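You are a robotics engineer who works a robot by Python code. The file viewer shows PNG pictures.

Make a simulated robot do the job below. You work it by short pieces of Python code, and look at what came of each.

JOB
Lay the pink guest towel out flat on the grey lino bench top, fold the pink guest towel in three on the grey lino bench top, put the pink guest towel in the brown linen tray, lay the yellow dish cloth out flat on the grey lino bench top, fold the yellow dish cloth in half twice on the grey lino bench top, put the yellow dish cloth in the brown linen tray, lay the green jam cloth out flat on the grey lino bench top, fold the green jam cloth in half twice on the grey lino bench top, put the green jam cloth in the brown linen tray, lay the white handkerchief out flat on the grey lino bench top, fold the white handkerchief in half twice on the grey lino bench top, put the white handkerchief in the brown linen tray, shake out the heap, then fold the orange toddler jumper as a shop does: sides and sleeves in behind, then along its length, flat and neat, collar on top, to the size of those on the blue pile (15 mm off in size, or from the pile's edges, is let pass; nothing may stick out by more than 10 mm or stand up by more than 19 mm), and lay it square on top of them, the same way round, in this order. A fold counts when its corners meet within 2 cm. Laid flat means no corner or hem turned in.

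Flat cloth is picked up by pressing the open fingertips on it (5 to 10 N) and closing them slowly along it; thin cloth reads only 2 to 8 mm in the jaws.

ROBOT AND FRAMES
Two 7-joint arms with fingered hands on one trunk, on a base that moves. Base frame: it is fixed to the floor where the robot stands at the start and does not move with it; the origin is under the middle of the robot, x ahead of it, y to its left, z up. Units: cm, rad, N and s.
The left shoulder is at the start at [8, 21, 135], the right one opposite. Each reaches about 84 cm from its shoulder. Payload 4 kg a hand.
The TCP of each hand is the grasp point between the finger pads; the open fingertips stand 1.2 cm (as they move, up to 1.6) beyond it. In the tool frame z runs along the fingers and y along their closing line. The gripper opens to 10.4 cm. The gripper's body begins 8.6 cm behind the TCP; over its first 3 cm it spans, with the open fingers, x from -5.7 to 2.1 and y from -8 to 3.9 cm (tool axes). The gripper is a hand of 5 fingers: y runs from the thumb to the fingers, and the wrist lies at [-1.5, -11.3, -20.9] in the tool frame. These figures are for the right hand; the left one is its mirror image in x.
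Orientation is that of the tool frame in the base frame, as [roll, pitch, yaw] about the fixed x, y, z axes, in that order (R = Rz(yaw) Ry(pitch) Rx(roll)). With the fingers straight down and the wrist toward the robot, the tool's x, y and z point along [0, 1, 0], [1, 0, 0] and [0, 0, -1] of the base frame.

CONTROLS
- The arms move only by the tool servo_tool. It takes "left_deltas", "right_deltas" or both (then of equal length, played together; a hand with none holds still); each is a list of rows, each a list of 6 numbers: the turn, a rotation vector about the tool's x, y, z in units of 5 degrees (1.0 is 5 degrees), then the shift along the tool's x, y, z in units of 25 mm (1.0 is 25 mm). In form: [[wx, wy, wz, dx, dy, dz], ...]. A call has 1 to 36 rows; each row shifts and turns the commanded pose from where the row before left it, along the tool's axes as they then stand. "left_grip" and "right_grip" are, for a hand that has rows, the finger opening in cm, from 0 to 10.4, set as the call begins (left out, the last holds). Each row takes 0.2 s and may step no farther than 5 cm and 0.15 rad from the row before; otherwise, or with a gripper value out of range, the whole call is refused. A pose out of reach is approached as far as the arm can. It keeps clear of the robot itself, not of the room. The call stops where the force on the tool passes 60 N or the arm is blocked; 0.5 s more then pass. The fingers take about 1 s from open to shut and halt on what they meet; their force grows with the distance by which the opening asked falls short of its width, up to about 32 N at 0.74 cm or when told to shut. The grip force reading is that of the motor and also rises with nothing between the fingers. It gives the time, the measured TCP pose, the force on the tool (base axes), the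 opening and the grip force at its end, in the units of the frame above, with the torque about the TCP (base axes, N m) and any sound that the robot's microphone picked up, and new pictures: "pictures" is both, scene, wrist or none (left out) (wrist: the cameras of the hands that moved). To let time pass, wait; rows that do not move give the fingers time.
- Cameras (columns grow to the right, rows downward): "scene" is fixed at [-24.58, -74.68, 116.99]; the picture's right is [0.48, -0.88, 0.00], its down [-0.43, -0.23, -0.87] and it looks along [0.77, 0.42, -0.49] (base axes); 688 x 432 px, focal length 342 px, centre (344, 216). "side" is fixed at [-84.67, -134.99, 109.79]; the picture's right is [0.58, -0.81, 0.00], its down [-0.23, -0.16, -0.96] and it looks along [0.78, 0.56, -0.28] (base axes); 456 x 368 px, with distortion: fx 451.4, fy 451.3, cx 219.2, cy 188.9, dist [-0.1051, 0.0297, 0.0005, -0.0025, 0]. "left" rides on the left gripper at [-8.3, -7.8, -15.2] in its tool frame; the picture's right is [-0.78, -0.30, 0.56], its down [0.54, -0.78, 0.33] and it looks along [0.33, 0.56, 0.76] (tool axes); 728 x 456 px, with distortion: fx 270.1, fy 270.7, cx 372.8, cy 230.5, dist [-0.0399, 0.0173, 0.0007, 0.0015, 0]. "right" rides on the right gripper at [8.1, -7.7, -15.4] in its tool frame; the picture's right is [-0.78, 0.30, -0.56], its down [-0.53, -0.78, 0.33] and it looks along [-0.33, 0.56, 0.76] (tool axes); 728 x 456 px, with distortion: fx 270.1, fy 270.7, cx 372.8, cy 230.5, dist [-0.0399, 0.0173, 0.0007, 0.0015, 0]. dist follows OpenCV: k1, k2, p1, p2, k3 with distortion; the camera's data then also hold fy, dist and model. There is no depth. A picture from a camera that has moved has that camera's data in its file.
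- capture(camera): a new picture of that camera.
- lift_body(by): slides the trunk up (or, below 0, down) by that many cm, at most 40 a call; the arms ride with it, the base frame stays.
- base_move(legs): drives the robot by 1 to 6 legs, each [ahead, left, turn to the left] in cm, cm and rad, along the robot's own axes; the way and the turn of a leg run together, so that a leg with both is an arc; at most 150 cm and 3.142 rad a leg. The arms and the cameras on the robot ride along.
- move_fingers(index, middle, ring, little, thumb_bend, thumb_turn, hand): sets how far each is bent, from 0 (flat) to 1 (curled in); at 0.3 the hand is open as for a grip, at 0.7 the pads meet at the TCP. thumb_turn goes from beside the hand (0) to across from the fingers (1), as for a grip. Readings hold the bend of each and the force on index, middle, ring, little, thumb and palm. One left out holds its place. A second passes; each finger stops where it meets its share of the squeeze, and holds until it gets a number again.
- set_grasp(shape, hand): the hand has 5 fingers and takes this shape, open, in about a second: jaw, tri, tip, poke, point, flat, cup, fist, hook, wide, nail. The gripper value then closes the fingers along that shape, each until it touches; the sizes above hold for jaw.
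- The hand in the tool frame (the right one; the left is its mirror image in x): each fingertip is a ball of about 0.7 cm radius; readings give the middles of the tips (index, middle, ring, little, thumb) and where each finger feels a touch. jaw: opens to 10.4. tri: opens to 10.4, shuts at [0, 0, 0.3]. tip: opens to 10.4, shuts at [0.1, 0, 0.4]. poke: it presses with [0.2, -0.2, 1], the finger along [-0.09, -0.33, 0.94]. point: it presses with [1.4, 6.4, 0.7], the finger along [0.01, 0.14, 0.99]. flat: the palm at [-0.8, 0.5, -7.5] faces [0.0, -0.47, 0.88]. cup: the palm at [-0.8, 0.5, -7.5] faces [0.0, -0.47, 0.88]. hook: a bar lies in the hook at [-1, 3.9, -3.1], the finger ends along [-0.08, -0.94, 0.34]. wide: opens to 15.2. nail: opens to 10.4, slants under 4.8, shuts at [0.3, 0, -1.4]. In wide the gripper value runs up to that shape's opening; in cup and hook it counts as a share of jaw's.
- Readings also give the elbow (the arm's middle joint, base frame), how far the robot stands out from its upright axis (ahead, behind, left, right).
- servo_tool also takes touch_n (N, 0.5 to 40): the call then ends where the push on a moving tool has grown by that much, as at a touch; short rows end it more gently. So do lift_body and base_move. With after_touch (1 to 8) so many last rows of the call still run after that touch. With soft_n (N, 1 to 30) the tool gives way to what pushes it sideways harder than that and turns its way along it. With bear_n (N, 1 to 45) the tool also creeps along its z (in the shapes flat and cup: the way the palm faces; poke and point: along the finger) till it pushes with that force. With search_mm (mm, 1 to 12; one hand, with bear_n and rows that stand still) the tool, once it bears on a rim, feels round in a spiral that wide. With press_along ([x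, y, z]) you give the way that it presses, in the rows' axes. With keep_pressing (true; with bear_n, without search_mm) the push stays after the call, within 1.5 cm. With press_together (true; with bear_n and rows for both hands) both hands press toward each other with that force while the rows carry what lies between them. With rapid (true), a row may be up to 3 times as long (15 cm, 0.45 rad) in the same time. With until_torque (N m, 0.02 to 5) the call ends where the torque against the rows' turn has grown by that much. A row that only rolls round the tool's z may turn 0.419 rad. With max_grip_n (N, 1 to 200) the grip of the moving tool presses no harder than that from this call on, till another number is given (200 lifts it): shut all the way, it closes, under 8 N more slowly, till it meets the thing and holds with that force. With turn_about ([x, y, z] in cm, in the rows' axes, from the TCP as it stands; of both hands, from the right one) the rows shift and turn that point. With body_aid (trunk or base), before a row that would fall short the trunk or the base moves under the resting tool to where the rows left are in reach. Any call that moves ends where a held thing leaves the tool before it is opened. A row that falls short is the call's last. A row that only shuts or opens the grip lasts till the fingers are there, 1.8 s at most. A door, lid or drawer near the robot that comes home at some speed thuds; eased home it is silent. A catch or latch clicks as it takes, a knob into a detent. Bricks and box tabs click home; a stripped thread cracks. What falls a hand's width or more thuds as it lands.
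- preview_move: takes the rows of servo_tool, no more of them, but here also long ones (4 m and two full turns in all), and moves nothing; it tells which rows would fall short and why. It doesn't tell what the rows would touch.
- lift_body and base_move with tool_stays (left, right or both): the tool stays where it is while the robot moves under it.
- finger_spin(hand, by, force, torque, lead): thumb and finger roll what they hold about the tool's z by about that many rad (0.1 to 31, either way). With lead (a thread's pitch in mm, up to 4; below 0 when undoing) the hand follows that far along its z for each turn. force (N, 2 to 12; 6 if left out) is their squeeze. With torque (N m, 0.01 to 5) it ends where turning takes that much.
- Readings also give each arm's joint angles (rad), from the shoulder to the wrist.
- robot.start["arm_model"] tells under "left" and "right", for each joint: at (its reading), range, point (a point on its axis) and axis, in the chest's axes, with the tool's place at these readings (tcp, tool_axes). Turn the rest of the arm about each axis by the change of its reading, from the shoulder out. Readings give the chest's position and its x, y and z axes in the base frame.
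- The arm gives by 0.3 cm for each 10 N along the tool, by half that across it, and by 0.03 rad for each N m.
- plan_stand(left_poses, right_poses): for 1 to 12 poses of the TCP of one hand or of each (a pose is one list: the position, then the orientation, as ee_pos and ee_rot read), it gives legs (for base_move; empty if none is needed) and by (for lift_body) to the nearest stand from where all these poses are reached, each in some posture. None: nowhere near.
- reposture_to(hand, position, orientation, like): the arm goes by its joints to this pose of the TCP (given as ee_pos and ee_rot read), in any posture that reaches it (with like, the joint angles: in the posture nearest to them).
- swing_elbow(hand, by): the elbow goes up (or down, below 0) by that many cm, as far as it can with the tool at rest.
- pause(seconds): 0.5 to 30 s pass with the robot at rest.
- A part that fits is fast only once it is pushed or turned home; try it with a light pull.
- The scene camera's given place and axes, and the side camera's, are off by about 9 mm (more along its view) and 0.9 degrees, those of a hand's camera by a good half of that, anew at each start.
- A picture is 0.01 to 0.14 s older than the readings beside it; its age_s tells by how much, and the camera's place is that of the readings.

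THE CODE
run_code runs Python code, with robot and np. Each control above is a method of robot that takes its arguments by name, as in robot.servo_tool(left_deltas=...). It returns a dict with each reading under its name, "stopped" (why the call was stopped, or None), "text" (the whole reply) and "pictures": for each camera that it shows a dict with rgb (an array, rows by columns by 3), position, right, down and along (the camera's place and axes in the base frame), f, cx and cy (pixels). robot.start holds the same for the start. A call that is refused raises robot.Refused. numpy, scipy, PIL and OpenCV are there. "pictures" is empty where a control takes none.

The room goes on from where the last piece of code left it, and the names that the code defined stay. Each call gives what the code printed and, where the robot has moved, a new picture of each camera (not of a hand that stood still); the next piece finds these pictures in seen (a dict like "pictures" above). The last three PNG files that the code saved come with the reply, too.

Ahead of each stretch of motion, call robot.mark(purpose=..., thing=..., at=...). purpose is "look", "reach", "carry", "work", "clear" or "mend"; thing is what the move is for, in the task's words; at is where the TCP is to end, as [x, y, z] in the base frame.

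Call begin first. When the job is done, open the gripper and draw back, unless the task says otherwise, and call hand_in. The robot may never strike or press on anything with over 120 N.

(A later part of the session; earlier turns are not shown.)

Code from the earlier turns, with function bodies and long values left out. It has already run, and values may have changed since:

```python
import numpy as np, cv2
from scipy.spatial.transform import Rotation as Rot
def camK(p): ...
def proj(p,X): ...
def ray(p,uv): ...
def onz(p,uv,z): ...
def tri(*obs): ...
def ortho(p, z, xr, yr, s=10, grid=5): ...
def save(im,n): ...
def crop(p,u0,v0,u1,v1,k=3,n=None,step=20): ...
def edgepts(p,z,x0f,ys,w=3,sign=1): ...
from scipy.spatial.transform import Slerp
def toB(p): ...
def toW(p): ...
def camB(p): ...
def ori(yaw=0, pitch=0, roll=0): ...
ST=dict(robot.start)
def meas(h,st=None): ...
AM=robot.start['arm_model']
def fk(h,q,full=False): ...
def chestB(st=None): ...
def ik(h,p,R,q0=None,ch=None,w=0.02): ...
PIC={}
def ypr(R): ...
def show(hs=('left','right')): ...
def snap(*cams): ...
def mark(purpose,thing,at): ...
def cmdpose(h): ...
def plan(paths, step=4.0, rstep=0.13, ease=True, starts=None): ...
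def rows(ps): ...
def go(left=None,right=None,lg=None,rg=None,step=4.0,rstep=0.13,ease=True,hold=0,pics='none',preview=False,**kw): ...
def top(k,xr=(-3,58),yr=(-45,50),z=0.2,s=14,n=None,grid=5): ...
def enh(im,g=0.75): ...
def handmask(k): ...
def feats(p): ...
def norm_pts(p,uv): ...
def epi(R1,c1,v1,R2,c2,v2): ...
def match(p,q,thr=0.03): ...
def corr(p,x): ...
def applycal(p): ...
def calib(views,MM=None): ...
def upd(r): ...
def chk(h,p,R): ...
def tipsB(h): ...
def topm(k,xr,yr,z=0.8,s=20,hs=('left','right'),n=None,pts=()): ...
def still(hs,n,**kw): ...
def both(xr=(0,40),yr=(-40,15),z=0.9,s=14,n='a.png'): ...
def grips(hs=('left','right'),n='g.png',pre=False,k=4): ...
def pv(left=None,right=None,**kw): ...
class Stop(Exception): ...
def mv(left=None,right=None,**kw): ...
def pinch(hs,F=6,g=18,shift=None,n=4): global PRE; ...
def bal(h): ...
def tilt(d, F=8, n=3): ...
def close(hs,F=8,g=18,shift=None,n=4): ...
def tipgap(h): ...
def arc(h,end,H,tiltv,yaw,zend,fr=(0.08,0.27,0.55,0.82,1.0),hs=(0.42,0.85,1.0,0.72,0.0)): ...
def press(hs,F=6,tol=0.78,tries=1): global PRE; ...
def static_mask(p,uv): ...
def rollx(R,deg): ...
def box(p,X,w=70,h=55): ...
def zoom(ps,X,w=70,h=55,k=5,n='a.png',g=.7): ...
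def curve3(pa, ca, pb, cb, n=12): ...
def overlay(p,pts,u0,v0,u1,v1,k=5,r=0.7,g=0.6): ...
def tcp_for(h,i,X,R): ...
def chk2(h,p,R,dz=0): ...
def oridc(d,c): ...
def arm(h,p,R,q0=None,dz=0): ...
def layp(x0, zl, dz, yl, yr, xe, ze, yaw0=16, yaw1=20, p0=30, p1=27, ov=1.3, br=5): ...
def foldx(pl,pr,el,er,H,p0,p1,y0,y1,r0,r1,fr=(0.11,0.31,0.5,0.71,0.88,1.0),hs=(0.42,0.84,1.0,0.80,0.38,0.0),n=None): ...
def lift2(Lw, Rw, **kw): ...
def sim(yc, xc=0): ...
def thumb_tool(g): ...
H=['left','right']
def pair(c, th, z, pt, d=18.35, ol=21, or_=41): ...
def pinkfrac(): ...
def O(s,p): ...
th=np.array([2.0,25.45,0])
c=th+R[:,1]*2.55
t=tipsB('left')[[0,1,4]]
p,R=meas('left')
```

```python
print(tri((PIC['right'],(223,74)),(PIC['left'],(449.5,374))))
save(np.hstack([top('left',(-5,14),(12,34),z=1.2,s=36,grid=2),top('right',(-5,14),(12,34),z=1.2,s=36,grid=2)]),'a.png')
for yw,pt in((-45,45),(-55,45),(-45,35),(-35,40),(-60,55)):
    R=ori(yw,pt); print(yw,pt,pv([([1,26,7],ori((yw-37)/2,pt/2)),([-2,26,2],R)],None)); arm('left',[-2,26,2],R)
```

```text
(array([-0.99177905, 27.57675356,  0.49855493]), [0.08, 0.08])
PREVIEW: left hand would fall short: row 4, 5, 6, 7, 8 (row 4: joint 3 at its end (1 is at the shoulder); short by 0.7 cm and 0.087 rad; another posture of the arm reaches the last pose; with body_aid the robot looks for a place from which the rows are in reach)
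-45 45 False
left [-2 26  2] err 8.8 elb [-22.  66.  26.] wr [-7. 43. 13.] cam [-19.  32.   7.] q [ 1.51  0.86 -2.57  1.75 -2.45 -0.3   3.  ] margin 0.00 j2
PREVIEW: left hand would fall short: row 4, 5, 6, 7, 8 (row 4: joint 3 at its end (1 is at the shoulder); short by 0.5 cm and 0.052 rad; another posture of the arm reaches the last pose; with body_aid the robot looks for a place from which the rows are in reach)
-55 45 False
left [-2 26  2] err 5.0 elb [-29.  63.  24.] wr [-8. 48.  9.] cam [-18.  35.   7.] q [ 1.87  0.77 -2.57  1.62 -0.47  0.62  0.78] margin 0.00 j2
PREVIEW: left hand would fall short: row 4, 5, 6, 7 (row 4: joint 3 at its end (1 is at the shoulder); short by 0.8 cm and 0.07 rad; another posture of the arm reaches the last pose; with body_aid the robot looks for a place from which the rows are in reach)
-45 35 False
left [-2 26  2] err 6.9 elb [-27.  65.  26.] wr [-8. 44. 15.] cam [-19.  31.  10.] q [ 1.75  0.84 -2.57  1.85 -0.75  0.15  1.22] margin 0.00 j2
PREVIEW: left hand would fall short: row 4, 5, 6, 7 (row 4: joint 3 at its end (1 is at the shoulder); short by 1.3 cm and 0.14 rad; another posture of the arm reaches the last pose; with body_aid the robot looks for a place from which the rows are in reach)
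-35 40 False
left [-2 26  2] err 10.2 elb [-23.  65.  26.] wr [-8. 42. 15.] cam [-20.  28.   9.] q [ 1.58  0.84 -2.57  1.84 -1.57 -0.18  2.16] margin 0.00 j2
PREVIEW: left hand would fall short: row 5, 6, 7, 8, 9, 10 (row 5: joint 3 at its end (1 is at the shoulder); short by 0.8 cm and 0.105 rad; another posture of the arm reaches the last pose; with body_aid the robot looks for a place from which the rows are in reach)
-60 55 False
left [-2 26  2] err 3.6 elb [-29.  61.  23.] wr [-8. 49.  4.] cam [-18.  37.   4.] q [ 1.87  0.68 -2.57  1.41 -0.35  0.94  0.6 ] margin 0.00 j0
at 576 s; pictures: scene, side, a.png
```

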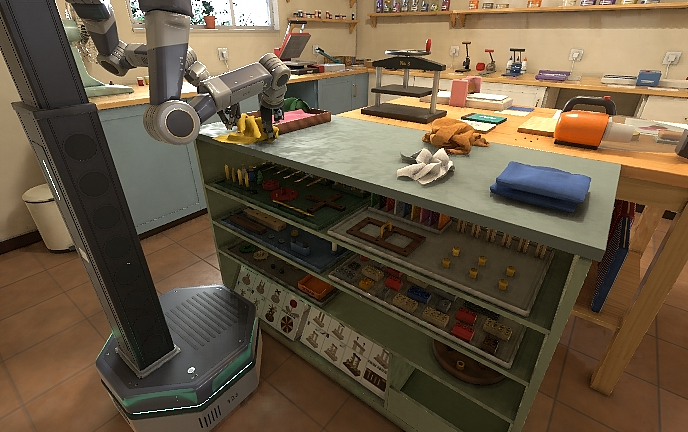

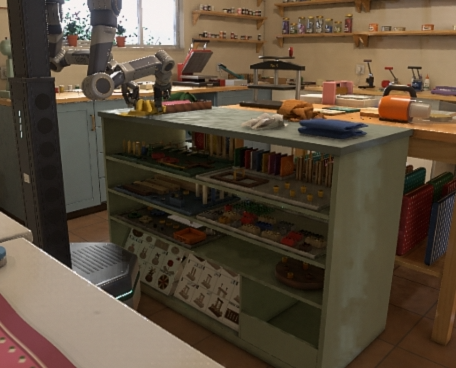

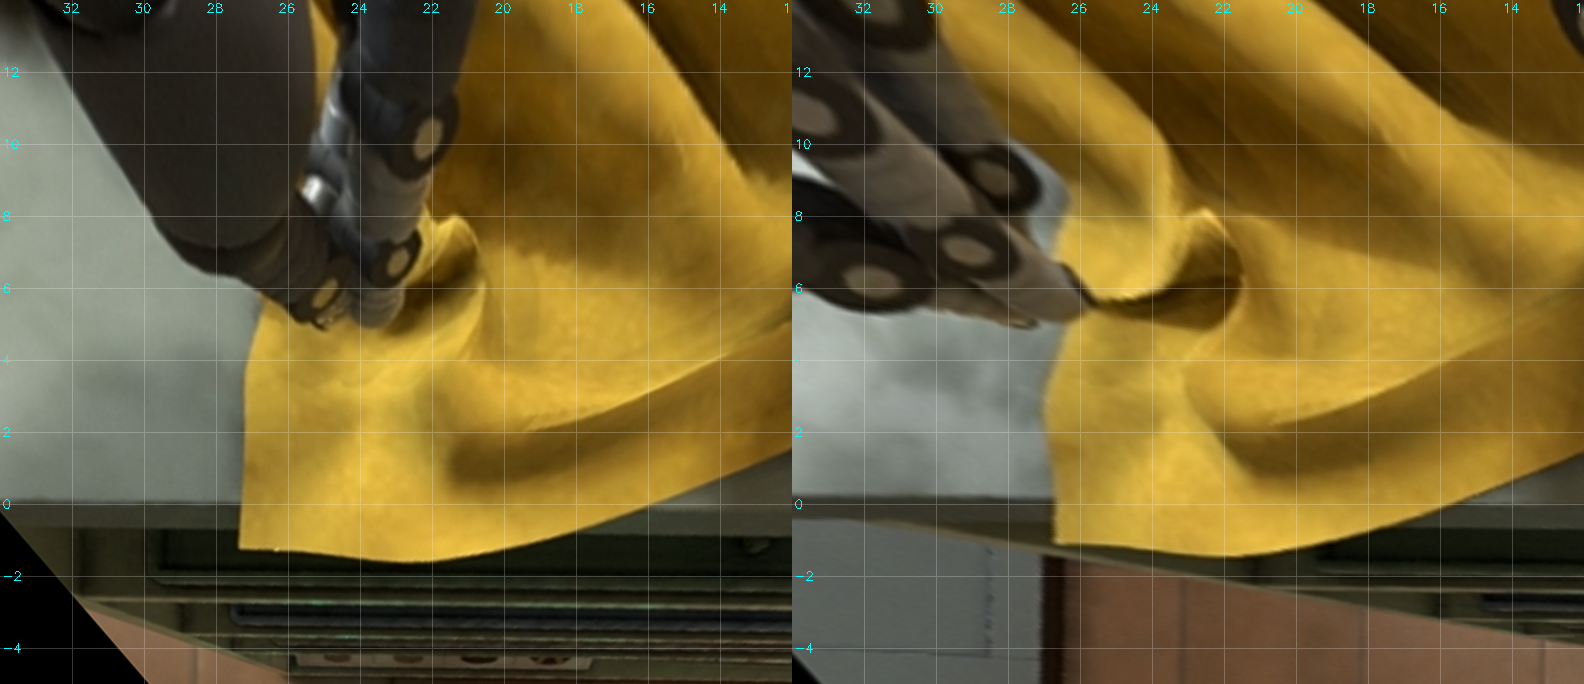

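```python
def sim(h,wps,off=(0,0,0),n=6,verbose=True):
    # IK continuation: first the base shifts under the resting tool, then the waypoints
    c,C=chestB(); q=np.array(ST[h+'_joint angles']); p0,R0_=meas(h); rg=np.array(AM[h]['range']); worst=0;mm=9
    for k in range(1,n+1):
        q,e,pts=ik(h,p0,R0_,q0=q,ch=(c+np.array(off)*k/n,C)); worst=max(worst,e)
    c=c+np.array(off)
    for p,R in wps:
        p=np.array(p,float); S=Slerp([0,1],Rot.from_matrix([R0_,R]))
        for k in range(1,n+1):
            q,e,pts=ik(h,p0+(p-p0)*k/n,S(k/n).as_matrix(),q0=q,ch=(c,C)); worst=max(worst,e); mm=min(mm,np.minimum(q-rg[:,0],rg[:,1]-q).min())
        p0,R0_=p,R
        if verbose: print('  ',h,p.round(0),'err %.1f'%e,'elb',pts[3].round(0),'q',q.round(2))
    print(h,off,'worst %.1f margin %.2f'%(worst,mm))
    return worst
for off in((-12,-10,0),(-15,-12,0),(-15,0,0),(-10,-20,0),(-18,-15,0)):
    sim('left',[([-2,26,2],ori(-45,42))],off); sim('right',[],off)
```

```text
left [-2. 26.  2.] err 0.0 elb [-34.  58.  29.] q [ 1.53  0.99 -2.5   1.54  0.5   0.58  0.19]
left (-12, -10, 0) worst 0.0 margin 0.07
right (-12, -10, 0) worst 0.0 margin 9.00
   left [-2. 26.  2.] err 0.0 elb [-32.  57.  32.] q [ 1.35  1.07 -2.5   1.45  0.72  0.67  0.15]
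left (-15, -12, 0) worst 0.0 margin 0.07
right (-15, -12, 0) worst 0.0 margin 9.00
   left [-2. 26.  2.] err 0.0 elb [-37.  61.  22.] q [ 1.52  0.66 -2.34  1.54  0.19  0.29  0.3 ]
left (-15, 0, 0) worst 0.0 margin 0.22
right (-15, 0, 0) worst 0.0 margin 9.00
   left [-2. 26.  2.] err 0.0 elb [-33.  50.  34.] q [ 1.57  1.16 -2.57  1.39  0.46  0.87  0.35]
left (-10, -20, 0) worst 0.0 margin 0.00
right (-10, -20, 0) worst 0.0 margin 9.00
   left [-2. 26.  2.] err 0.0 elb [-46.  40.  18.] q [ 1.82  0.49 -1.85  1.33  2.1  -0.89 -1.86]
left (-18, -15, 0) worst 0.0 margin 0.04
right (-18, -15, 0) worst 0.0 margin 9.00
at 576 s; pictures: none, as the robot has not moved
```

```python
mark('mend','yellow dish cloth',[-2,26,2])
r=upd(robot.base_move(legs=[[-16,-5,0]],tool_stays='both')); print(r['stopped'])
show(H); print(chestB()[0].round(1), ST['left_joint angles'], tipgap('right'))
R=ori(-40,42)
print(pv([([0,27,6.5],ori(-39,22)),([-3.5,27,1.2],R),([-1,25,3.5],R)],None))
sim('left',[([0,27,6.5],ori(-39,22)),([-3.5,27,1.2],R)])
snap('left','right')
save(np.hstack([top('left',(-5,14),(12,34),z=1.0,s=36,grid=2),top('right',(-5,14),(12,34),z=1.0,s=36,grid=2)]),'a.png')
```

```text
None
left p [ 4.44 24.28  4.72] ypr [-37.   -0.8   0. ] F [-0.4 -0.7 -0.4] gap 0.01 gf 10.9 ff [0.0, 0.1, 0.0, 0.0, 0.0, 0.1] elb [-20.  57.  31.]
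right p [6.93 6.88 4.37] ypr [55.2  6.1 -0.2] F [0.5 0.2 0.3] gap 0.0 gf 10.8 ff [0.0, 0.0, 0.1, 0.0, 0.0, 0.0] elb [-28.   1.  17.]
[-45.8  15.7  44.9] [0.763, 1.079, -1.805, 1.569, 0.833, -0.764, 0.393] [1.38, 1.46]
True
   left [ 0. 27.  6.] err 0.0 elb [-33.  61.  28.] q [ 1.32  0.94 -2.09  1.81  0.55 -0.3   0.29]
   left [-4. 27.  1.] err 0.0 elb [-40.  59.  24.] q [ 1.61  0.77 -2.42  1.53  0.4   0.4   0.15]
left (0, 0, 0) worst 0.0 margin 0.14
at 585 s; pictures: scene, side, a.png
```

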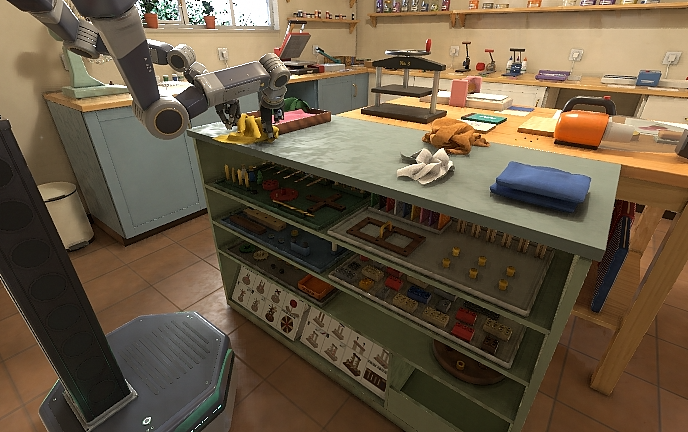

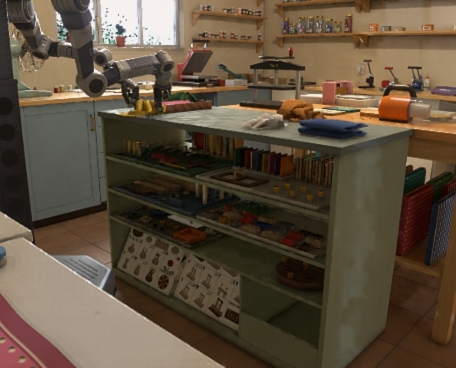

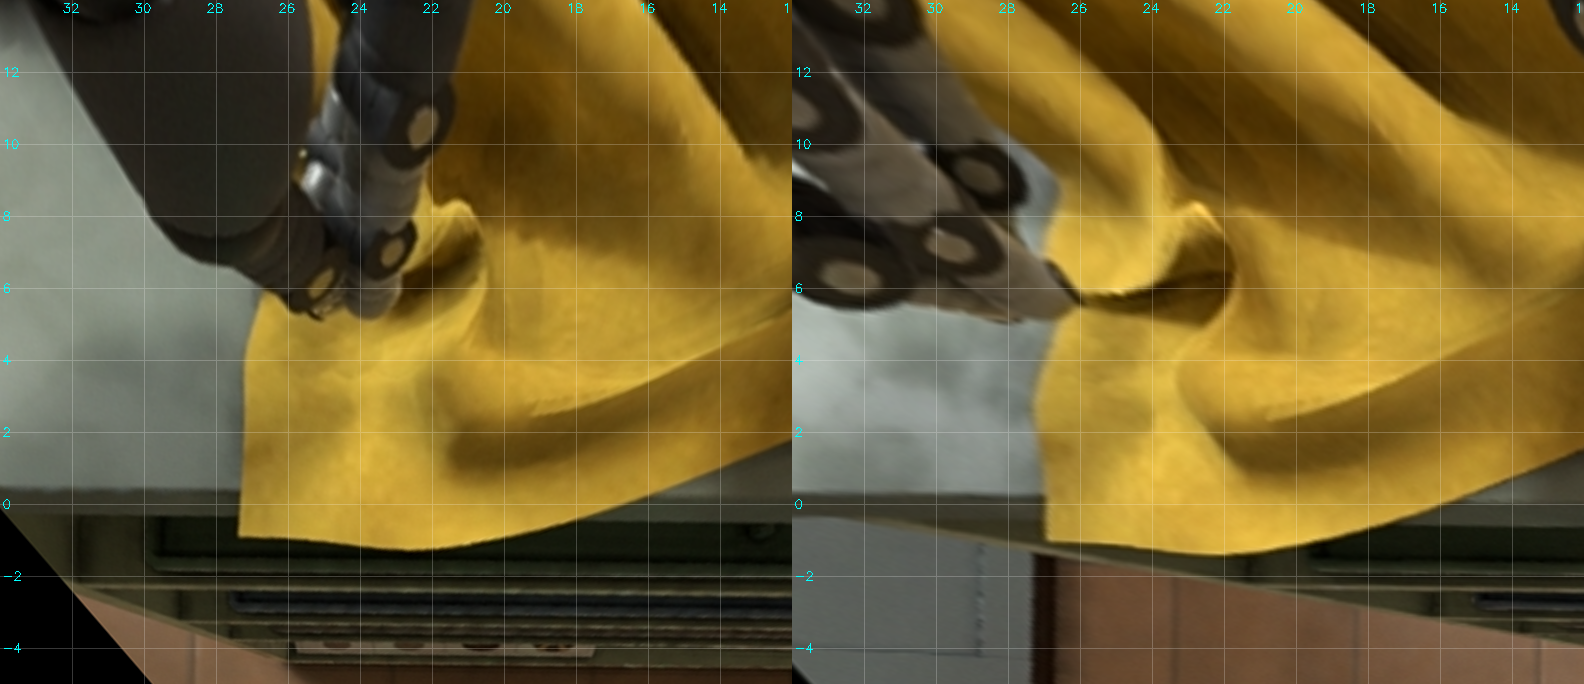

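```python
R=ori(-35,40); G=5.5
fm=np.array([0,(G+1.4)/2,0.33])
def atf(X): return np.array(X,float)-R@fm
W=[([1.5,26,7.5],ori(-36,15)),(atf([0.5,24.8,6.0]),R),(atf([0.8,24.6,3.3]),R),(atf([3.1,23.6,3.0]),R)]
for p,_ in W: print(np.round(p,1),(p+_@thumb_tool(G)).round(1))
mv(left=W,lg=G,step=2.2)
show(['left']); print(tipsB('left').round(1)); snap('left','right','scene')
save(np.hstack([enh(crop(PIC['left'],310,180,510,380,4),0.8),enh(crop(PIC['right'],180,30,380,230,4),0.8)]),'a.png')
```

```text
[ 1.5 26.   7.5] [-1.2 27.9  6.3]
[-1.8 26.4  4. ] [-3.9 27.8  1.5]
[-1.5 26.2  1.3] [-3.6 27.6 -1.2]
[ 0.8 25.2  1. ] [-1.3 26.6 -1.5]
left p [ 0.69 25.22  1.08] ypr [-35.1  39.8   0.1] F [-0.2  0.1  0.3] gap 5.43 gf 0.1 ff [0.0, 0.1, 0.0, 0.1, 0.0, 0.1] elb [-40.  55.  21.]
[[ 2.5 22.8  3. ]
 [ 3.5 24.2  3. ]
 [-1.2 29.6  4.8]
 [-1.  30.8  5.2]
 [-1.3 26.7 -1.4]]
at 590 s; pictures: scene, left, side, a.png
```

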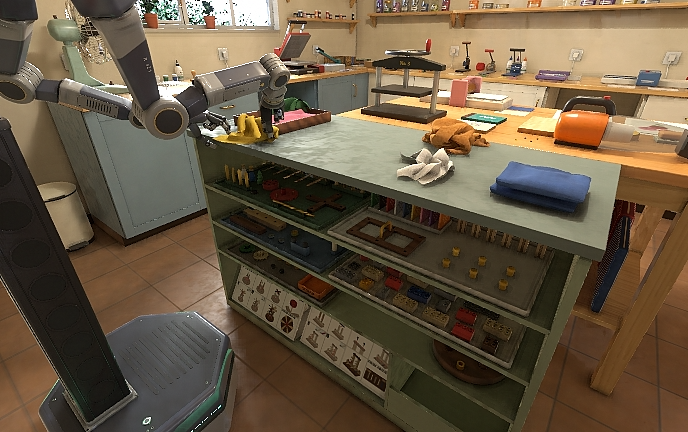

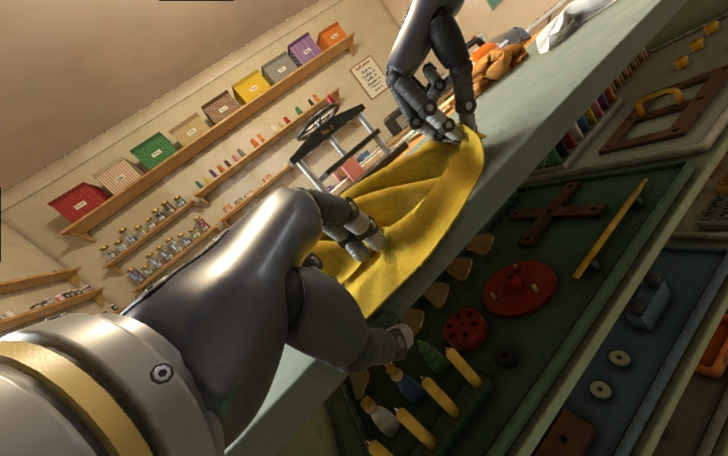

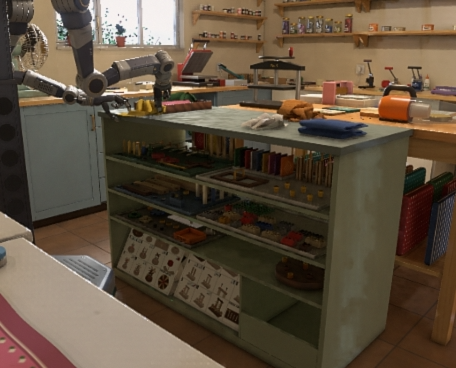

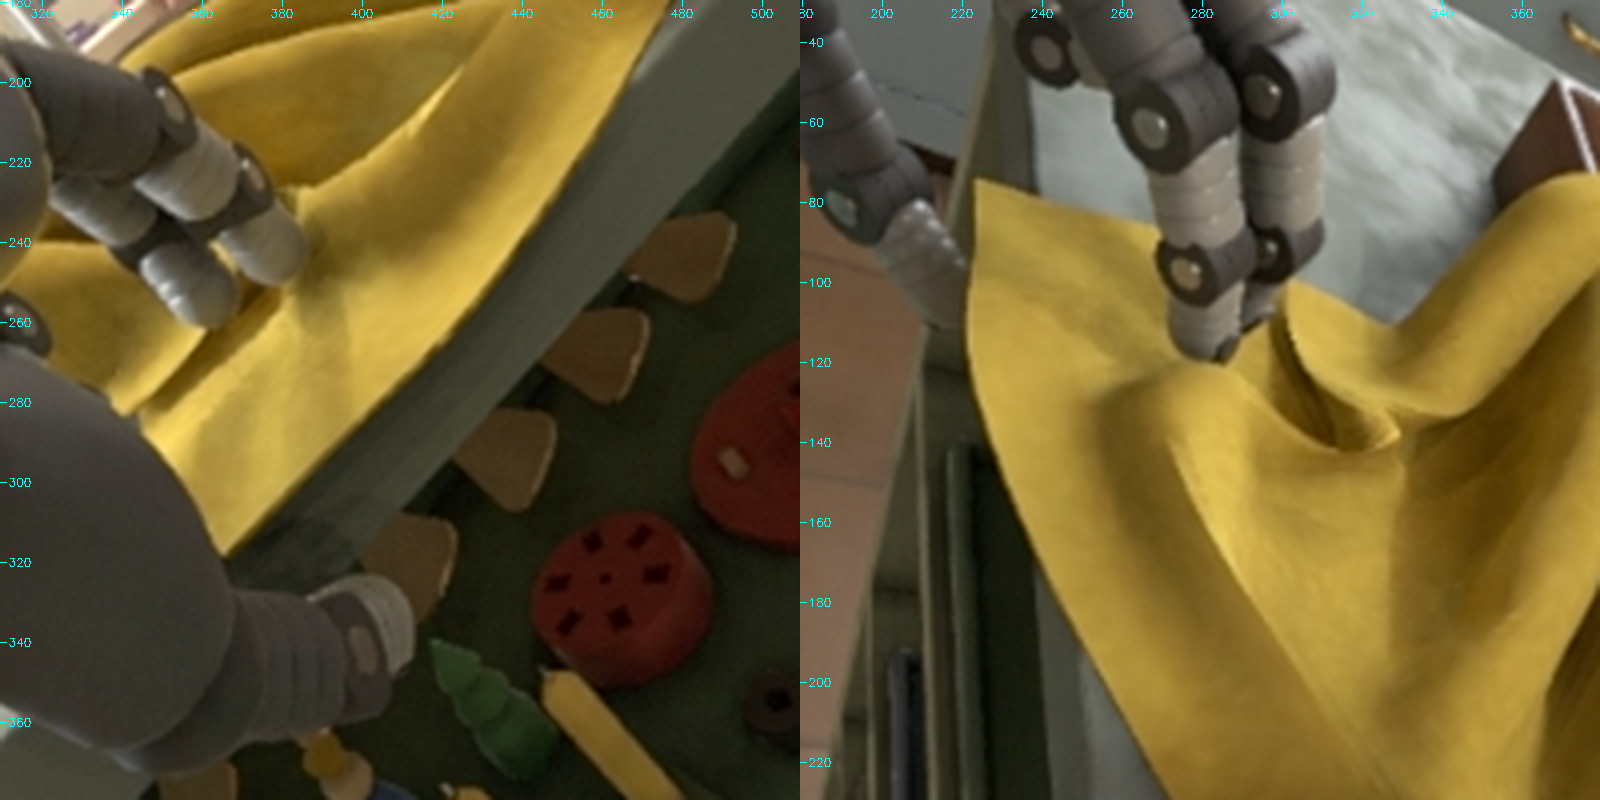

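```python
p,R=meas('left')
r=go(left=[(p+[0,0,-1.5],R)],step=0.4,touch_n=1.8)
show(['left']); p,R=cmdpose('left')
r=go(left=[(p+[-2.0,0.5,0],R)],step=0.7)
show(['left']); print(tipsB('left').round(1)); snap('left','right','scene')
save(np.hstack([enh(crop(PIC['left'],310,180,510,380,4),0.8),enh(crop(PIC['right'],150,30,350,230,4),0.8)]),'a.png')
```

```text
stopped: stopped in row 5 (left hand): the force on the tool changed by as much as was asked; the commanded pose now lies on the row's line, as far along as the tool got
left p [ 0.66 25.02 -0.13] ypr [-35.2  39.9   0.1] F [-0.2  0.5  0.3] gap 5.43 gf 0.0 ff [0.1, 0.1, 0.1, 0.1, 0.0, 0.1] elb [-40.  54.  20.]
STOPPED stopped in row 5 (left hand): the force on the tool changed by as much as was asked; the commanded pose now lies on the row's line, as far along as the tool got
left p [-1.21 25.6  -0.08] ypr [-35.1  39.9   0.1] F [-0.1 -0.5  0. ] gap 5.49 gf 0.2 ff [0.0, 0.1, 0.1, 0.0, 0.0, 0.0] elb [-42.  55.  21.]
[[ 0.7 23.2  1.9]
 [ 1.6 24.7  1.8]
 [-3.1 30.   3.7]
 [-2.9 31.1  4. ]
 [-3.2 27.1 -2.6]]
at 593 s; pictures: scene, left, side, a.png
```

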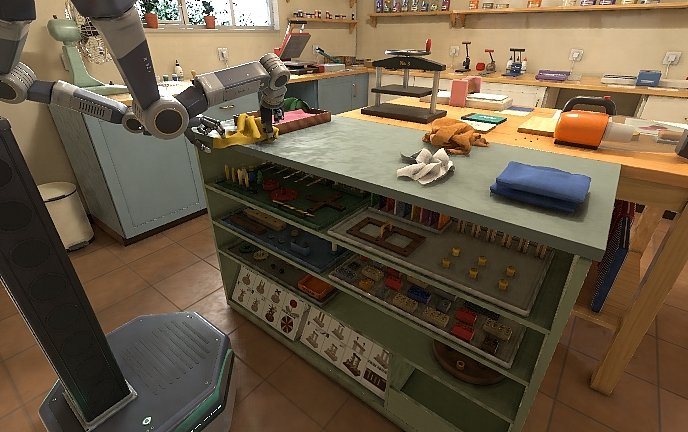

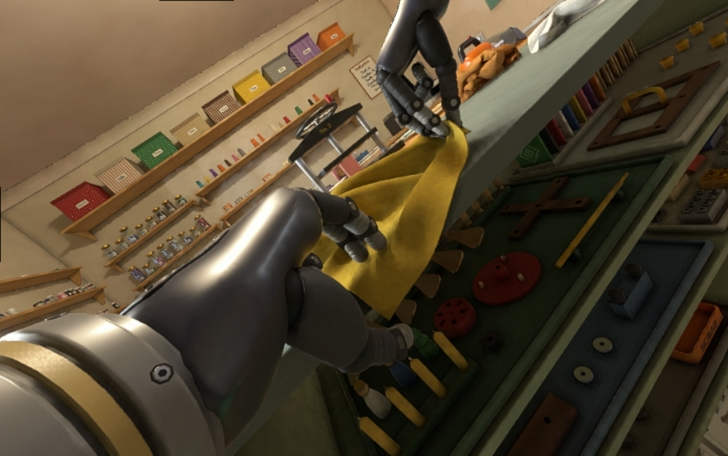

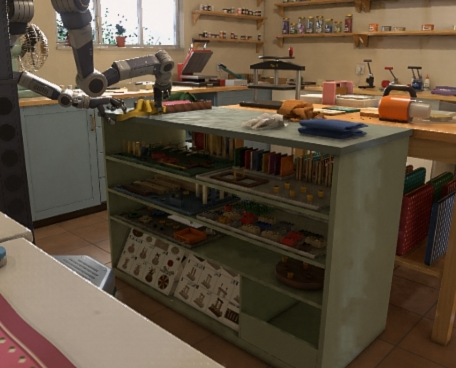

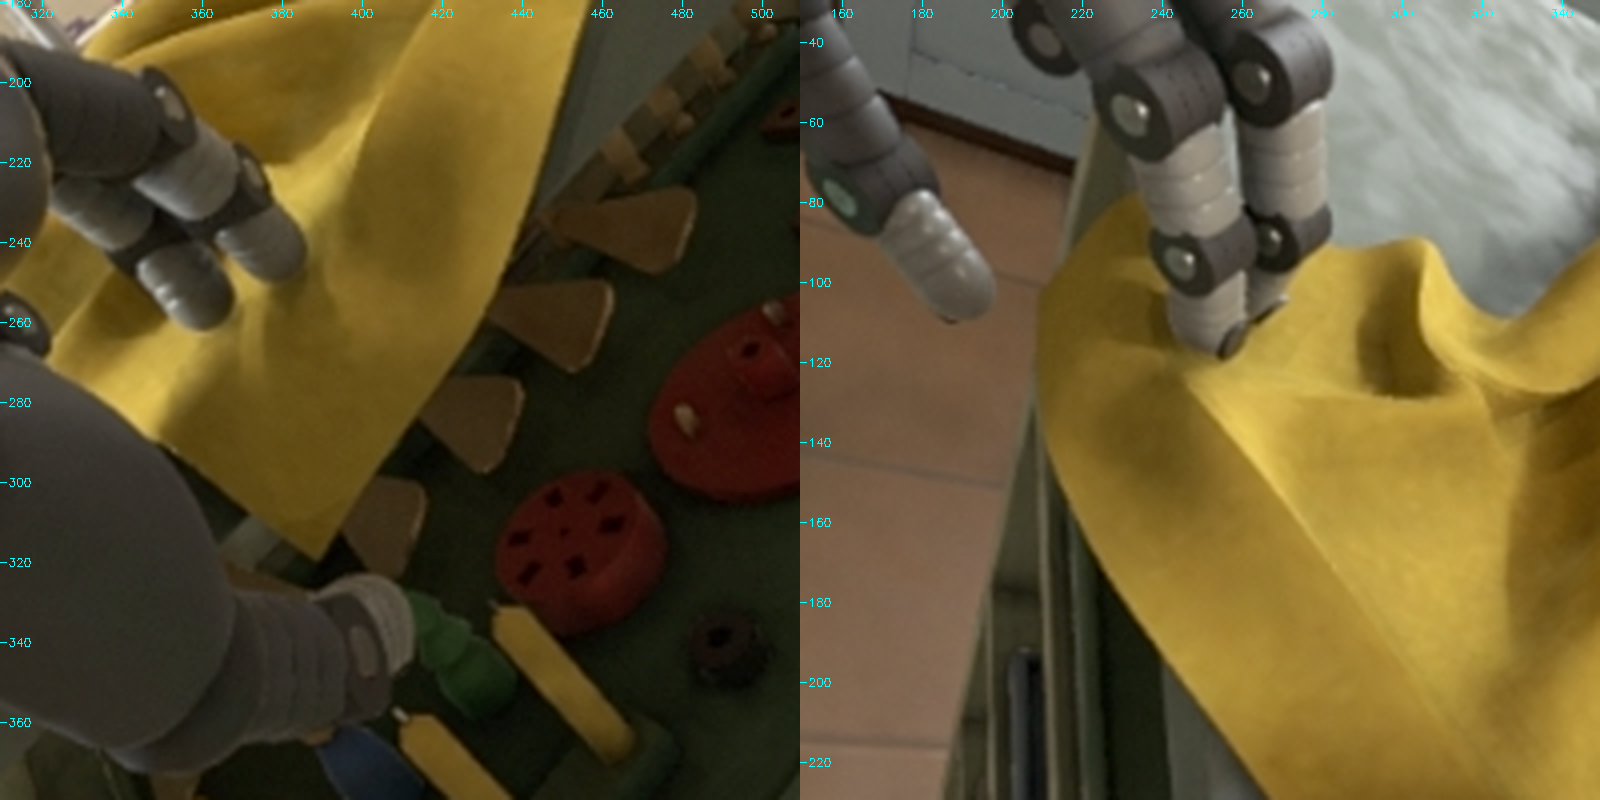

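```python
c,v=ray(PIC['left'],(389,319))
for x in(-0.5,-1,-1.5,-2,-2.5):
    X=c+v*(x-c[0])/v[0]; print(X.round(2),np.round(proj(PIC['right'],X),0))
save(np.hstack([enh(crop(PIC['right'],170,50,270,150,8),0.5),enh(crop(PIC['scene'],185,115,245,175,13),0.6)[:780].repeat(1,0) if False else cv2.resize(enh(crop(PIC['scene'],185,115,245,175,13),0.6),(800,800))]),'a.png')
```

```text
[-0.5  26.66 -2.75] [222. 111.]
[-1.   26.7  -2.47] [216. 107.]
[-1.5  26.74 -2.19] [211. 102.]
[-2.   26.78 -1.91] [205.  98.]
[-2.5  26.82 -1.63] [199.  93.]
at 593 s; pictures: a.png
```

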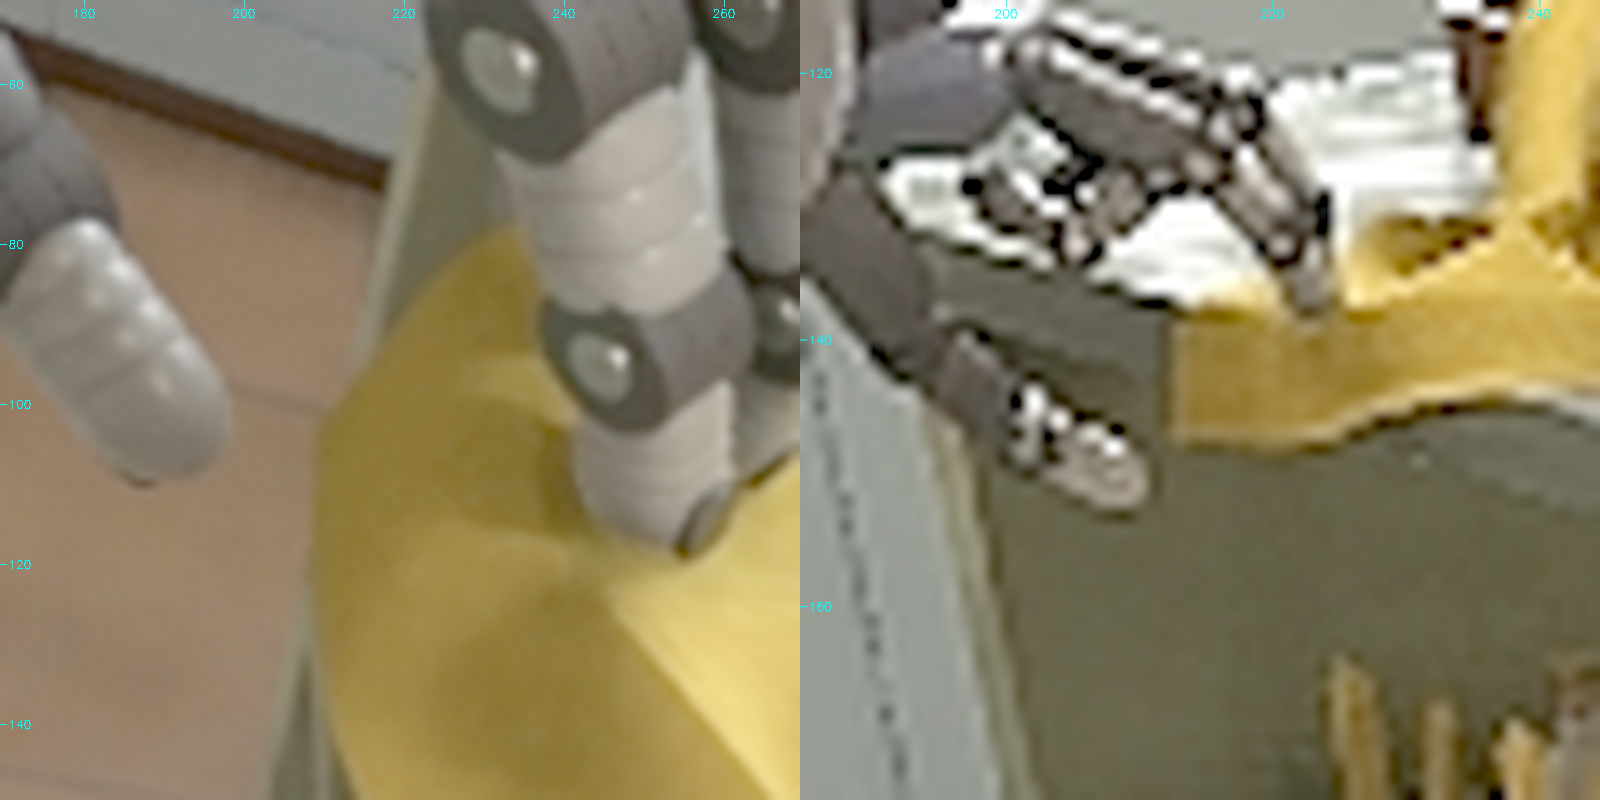

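```python
p,R=meas('left'); f=tipsB('left')[:2].mean(0); print(f)
f1=f+[1.4,-0.2,-0.03]
go(left=[(p+f1-f,R)],step=0.7)
R2=ori(-35,27); fm2=np.array([0,(2.8+1.3)/2,0.35])
go(left=[(f1-R2@fm2,R2)],lg=2.8,step=0.5,rstep=0.06)
show(['left']); print(tipsB('left').round(1)); snap('left','right','scene')
save(np.hstack([enh(crop(PIC['left'],310,180,510,380,4),0.8),enh(crop(PIC['right'],150,30,350,230,4),0.8)]),'a.png')
```

```text
[ 1.14415757 23.95036274  1.85838162]
left p [ 0.85 24.84  1.3 ] ypr [-35.2  27.    0.1] F [-3.1 -0.9  2.5] gap 2.75 gf 4.0 ff [0.1, 0.1, 0.0, 0.0, 3.7, 0.0] elb [-36.  57.  22.]
[[ 1.7 23.2  1.8]
 [ 2.7 24.7  1.9]
 [-0.5 28.8  6.5]
 [-0.1 30.   7. ]
 [-0.6 25.6  0.3]]
at 596 s; pictures: scene, left, side, a.png
```

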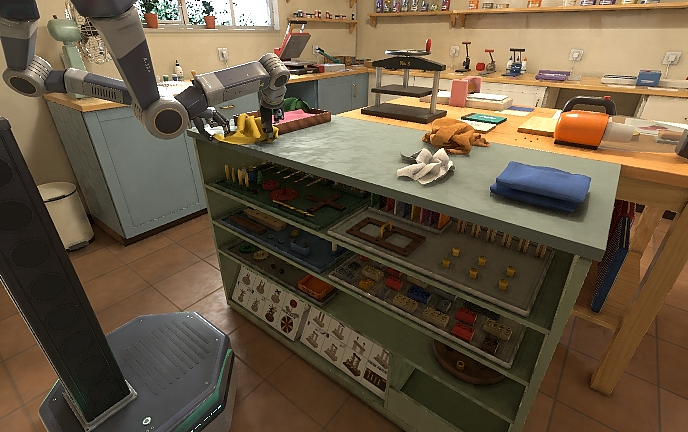

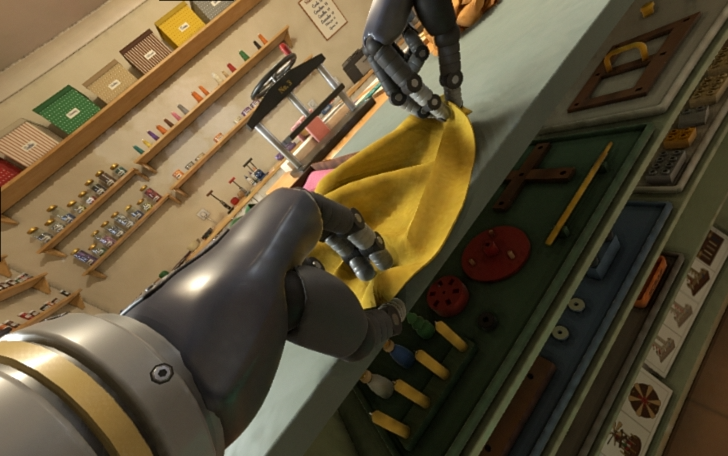

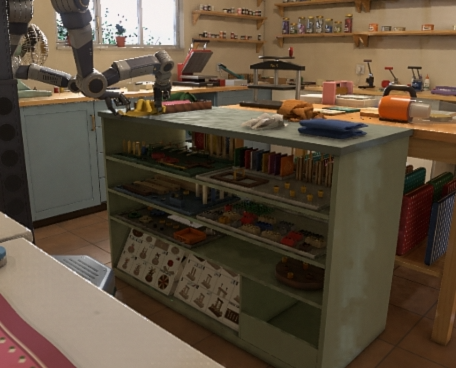

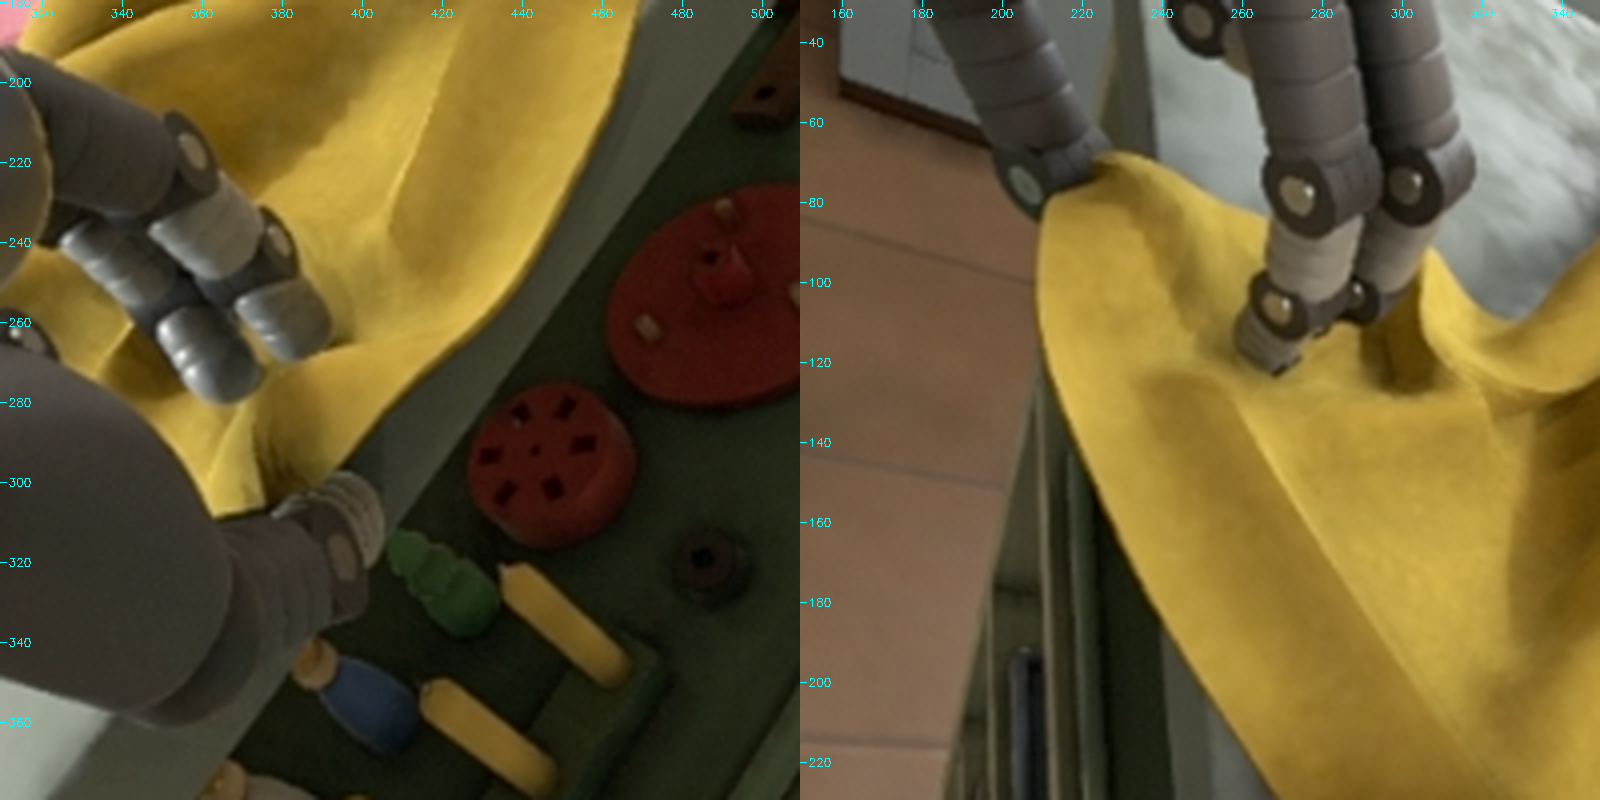

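```python
p,R=meas('left')
R2=ori(-35,30); c=np.array([-0.1,25.05,2.2])
go(left=[(p+[-0.35,0.1,0.45],R2),(c,R2)],lg=0,step=0.4,hold=2,max_grip_n=11)
show(['left']); print(tipgap('left'),tipsB('left').round(1)); snap('left','right')
save(np.hstack([enh(crop(PIC['left'],310,180,510,380,4),0.8),enh(crop(PIC['right'],150,10,350,210,4),0.8)]),'a.png')
```

```text
stopped: stopped in row 6 (left hand): the held thing left the tool; the commanded pose is now the measured one
left p [ 0.16 25.14  2.05] ypr [-34.5  29.9  -0.3] F [-2.5 -0.9  0.5] gap 1.23 gf 5.2 ff [0.1, 0.0, 0.0, 0.0, 2.4, 0.0] elb [-39.  56.  22.]
STOPPED stopped in row 6 (left hand): the held thing left the tool; the commanded pose is now the measured one
[1.98, 1.93] [[ 0.6 23.9  2.3]
 [ 1.5 25.3  2.3]
 [-1.5 29.2  7.2]
 [-1.  30.4  7.5]
 [-0.6 25.4  1.5]]
at 597 s; pictures: scene, left, side, a.png
```

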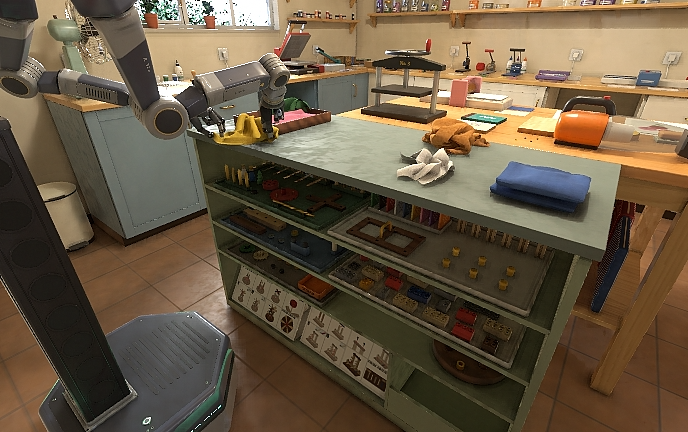

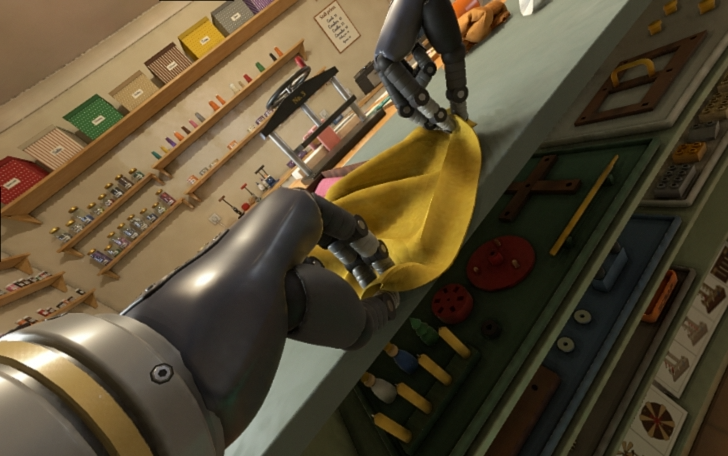

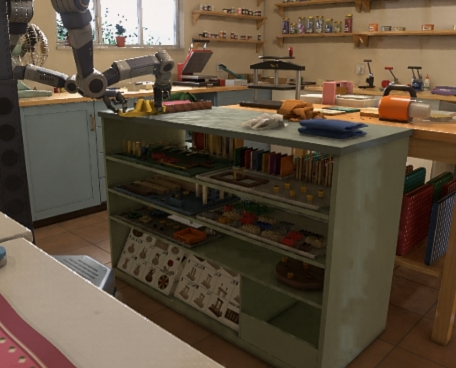

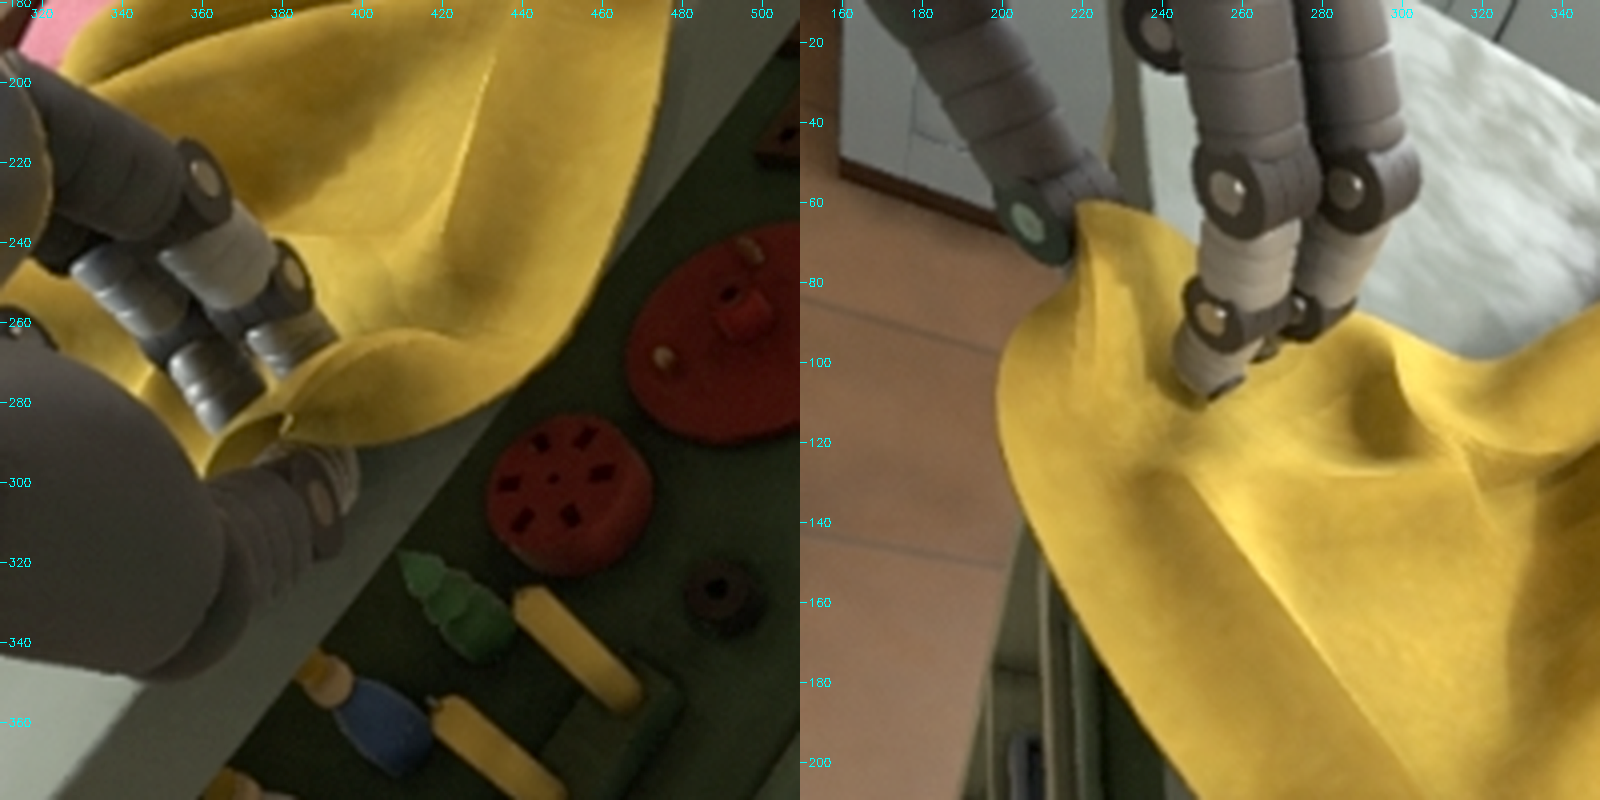

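```python
p,R=meas('left')
go(left=[(p+[-0.25,0.1,0.7],R)],lg=0,step=0.4,hold=3,max_grip_n=11)
still(['left'],2,left_grip=0,max_grip_n=11)
show(['left']); print(tipgap('left'),tipsB('left').round(1)); snap('left','right')
save(np.hstack([enh(crop(PIC['left'],310,180,510,380,4),0.8),enh(crop(PIC['right'],150,10,350,210,4),0.8)]),'a.png')
```

```text
left p [-0.06 25.31  2.94] ypr [-34.5  29.9  -0.3] F [-0.5  0.5 -0.2] gap 0.6 gf 5.5 ff [0.0, 0.1, 0.1, 0.1, 0.1, 0.0] elb [-39.  56.  22.]
[1.49, 1.44] [[ 0.2 24.1  3.1]
 [ 1.1 25.6  3. ]
 [-1.5 29.4  8.2]
 [-1.2 30.5  8.6]
 [-0.6 25.5  2.4]]
at 599 s; pictures: scene, left, side, a.png
```

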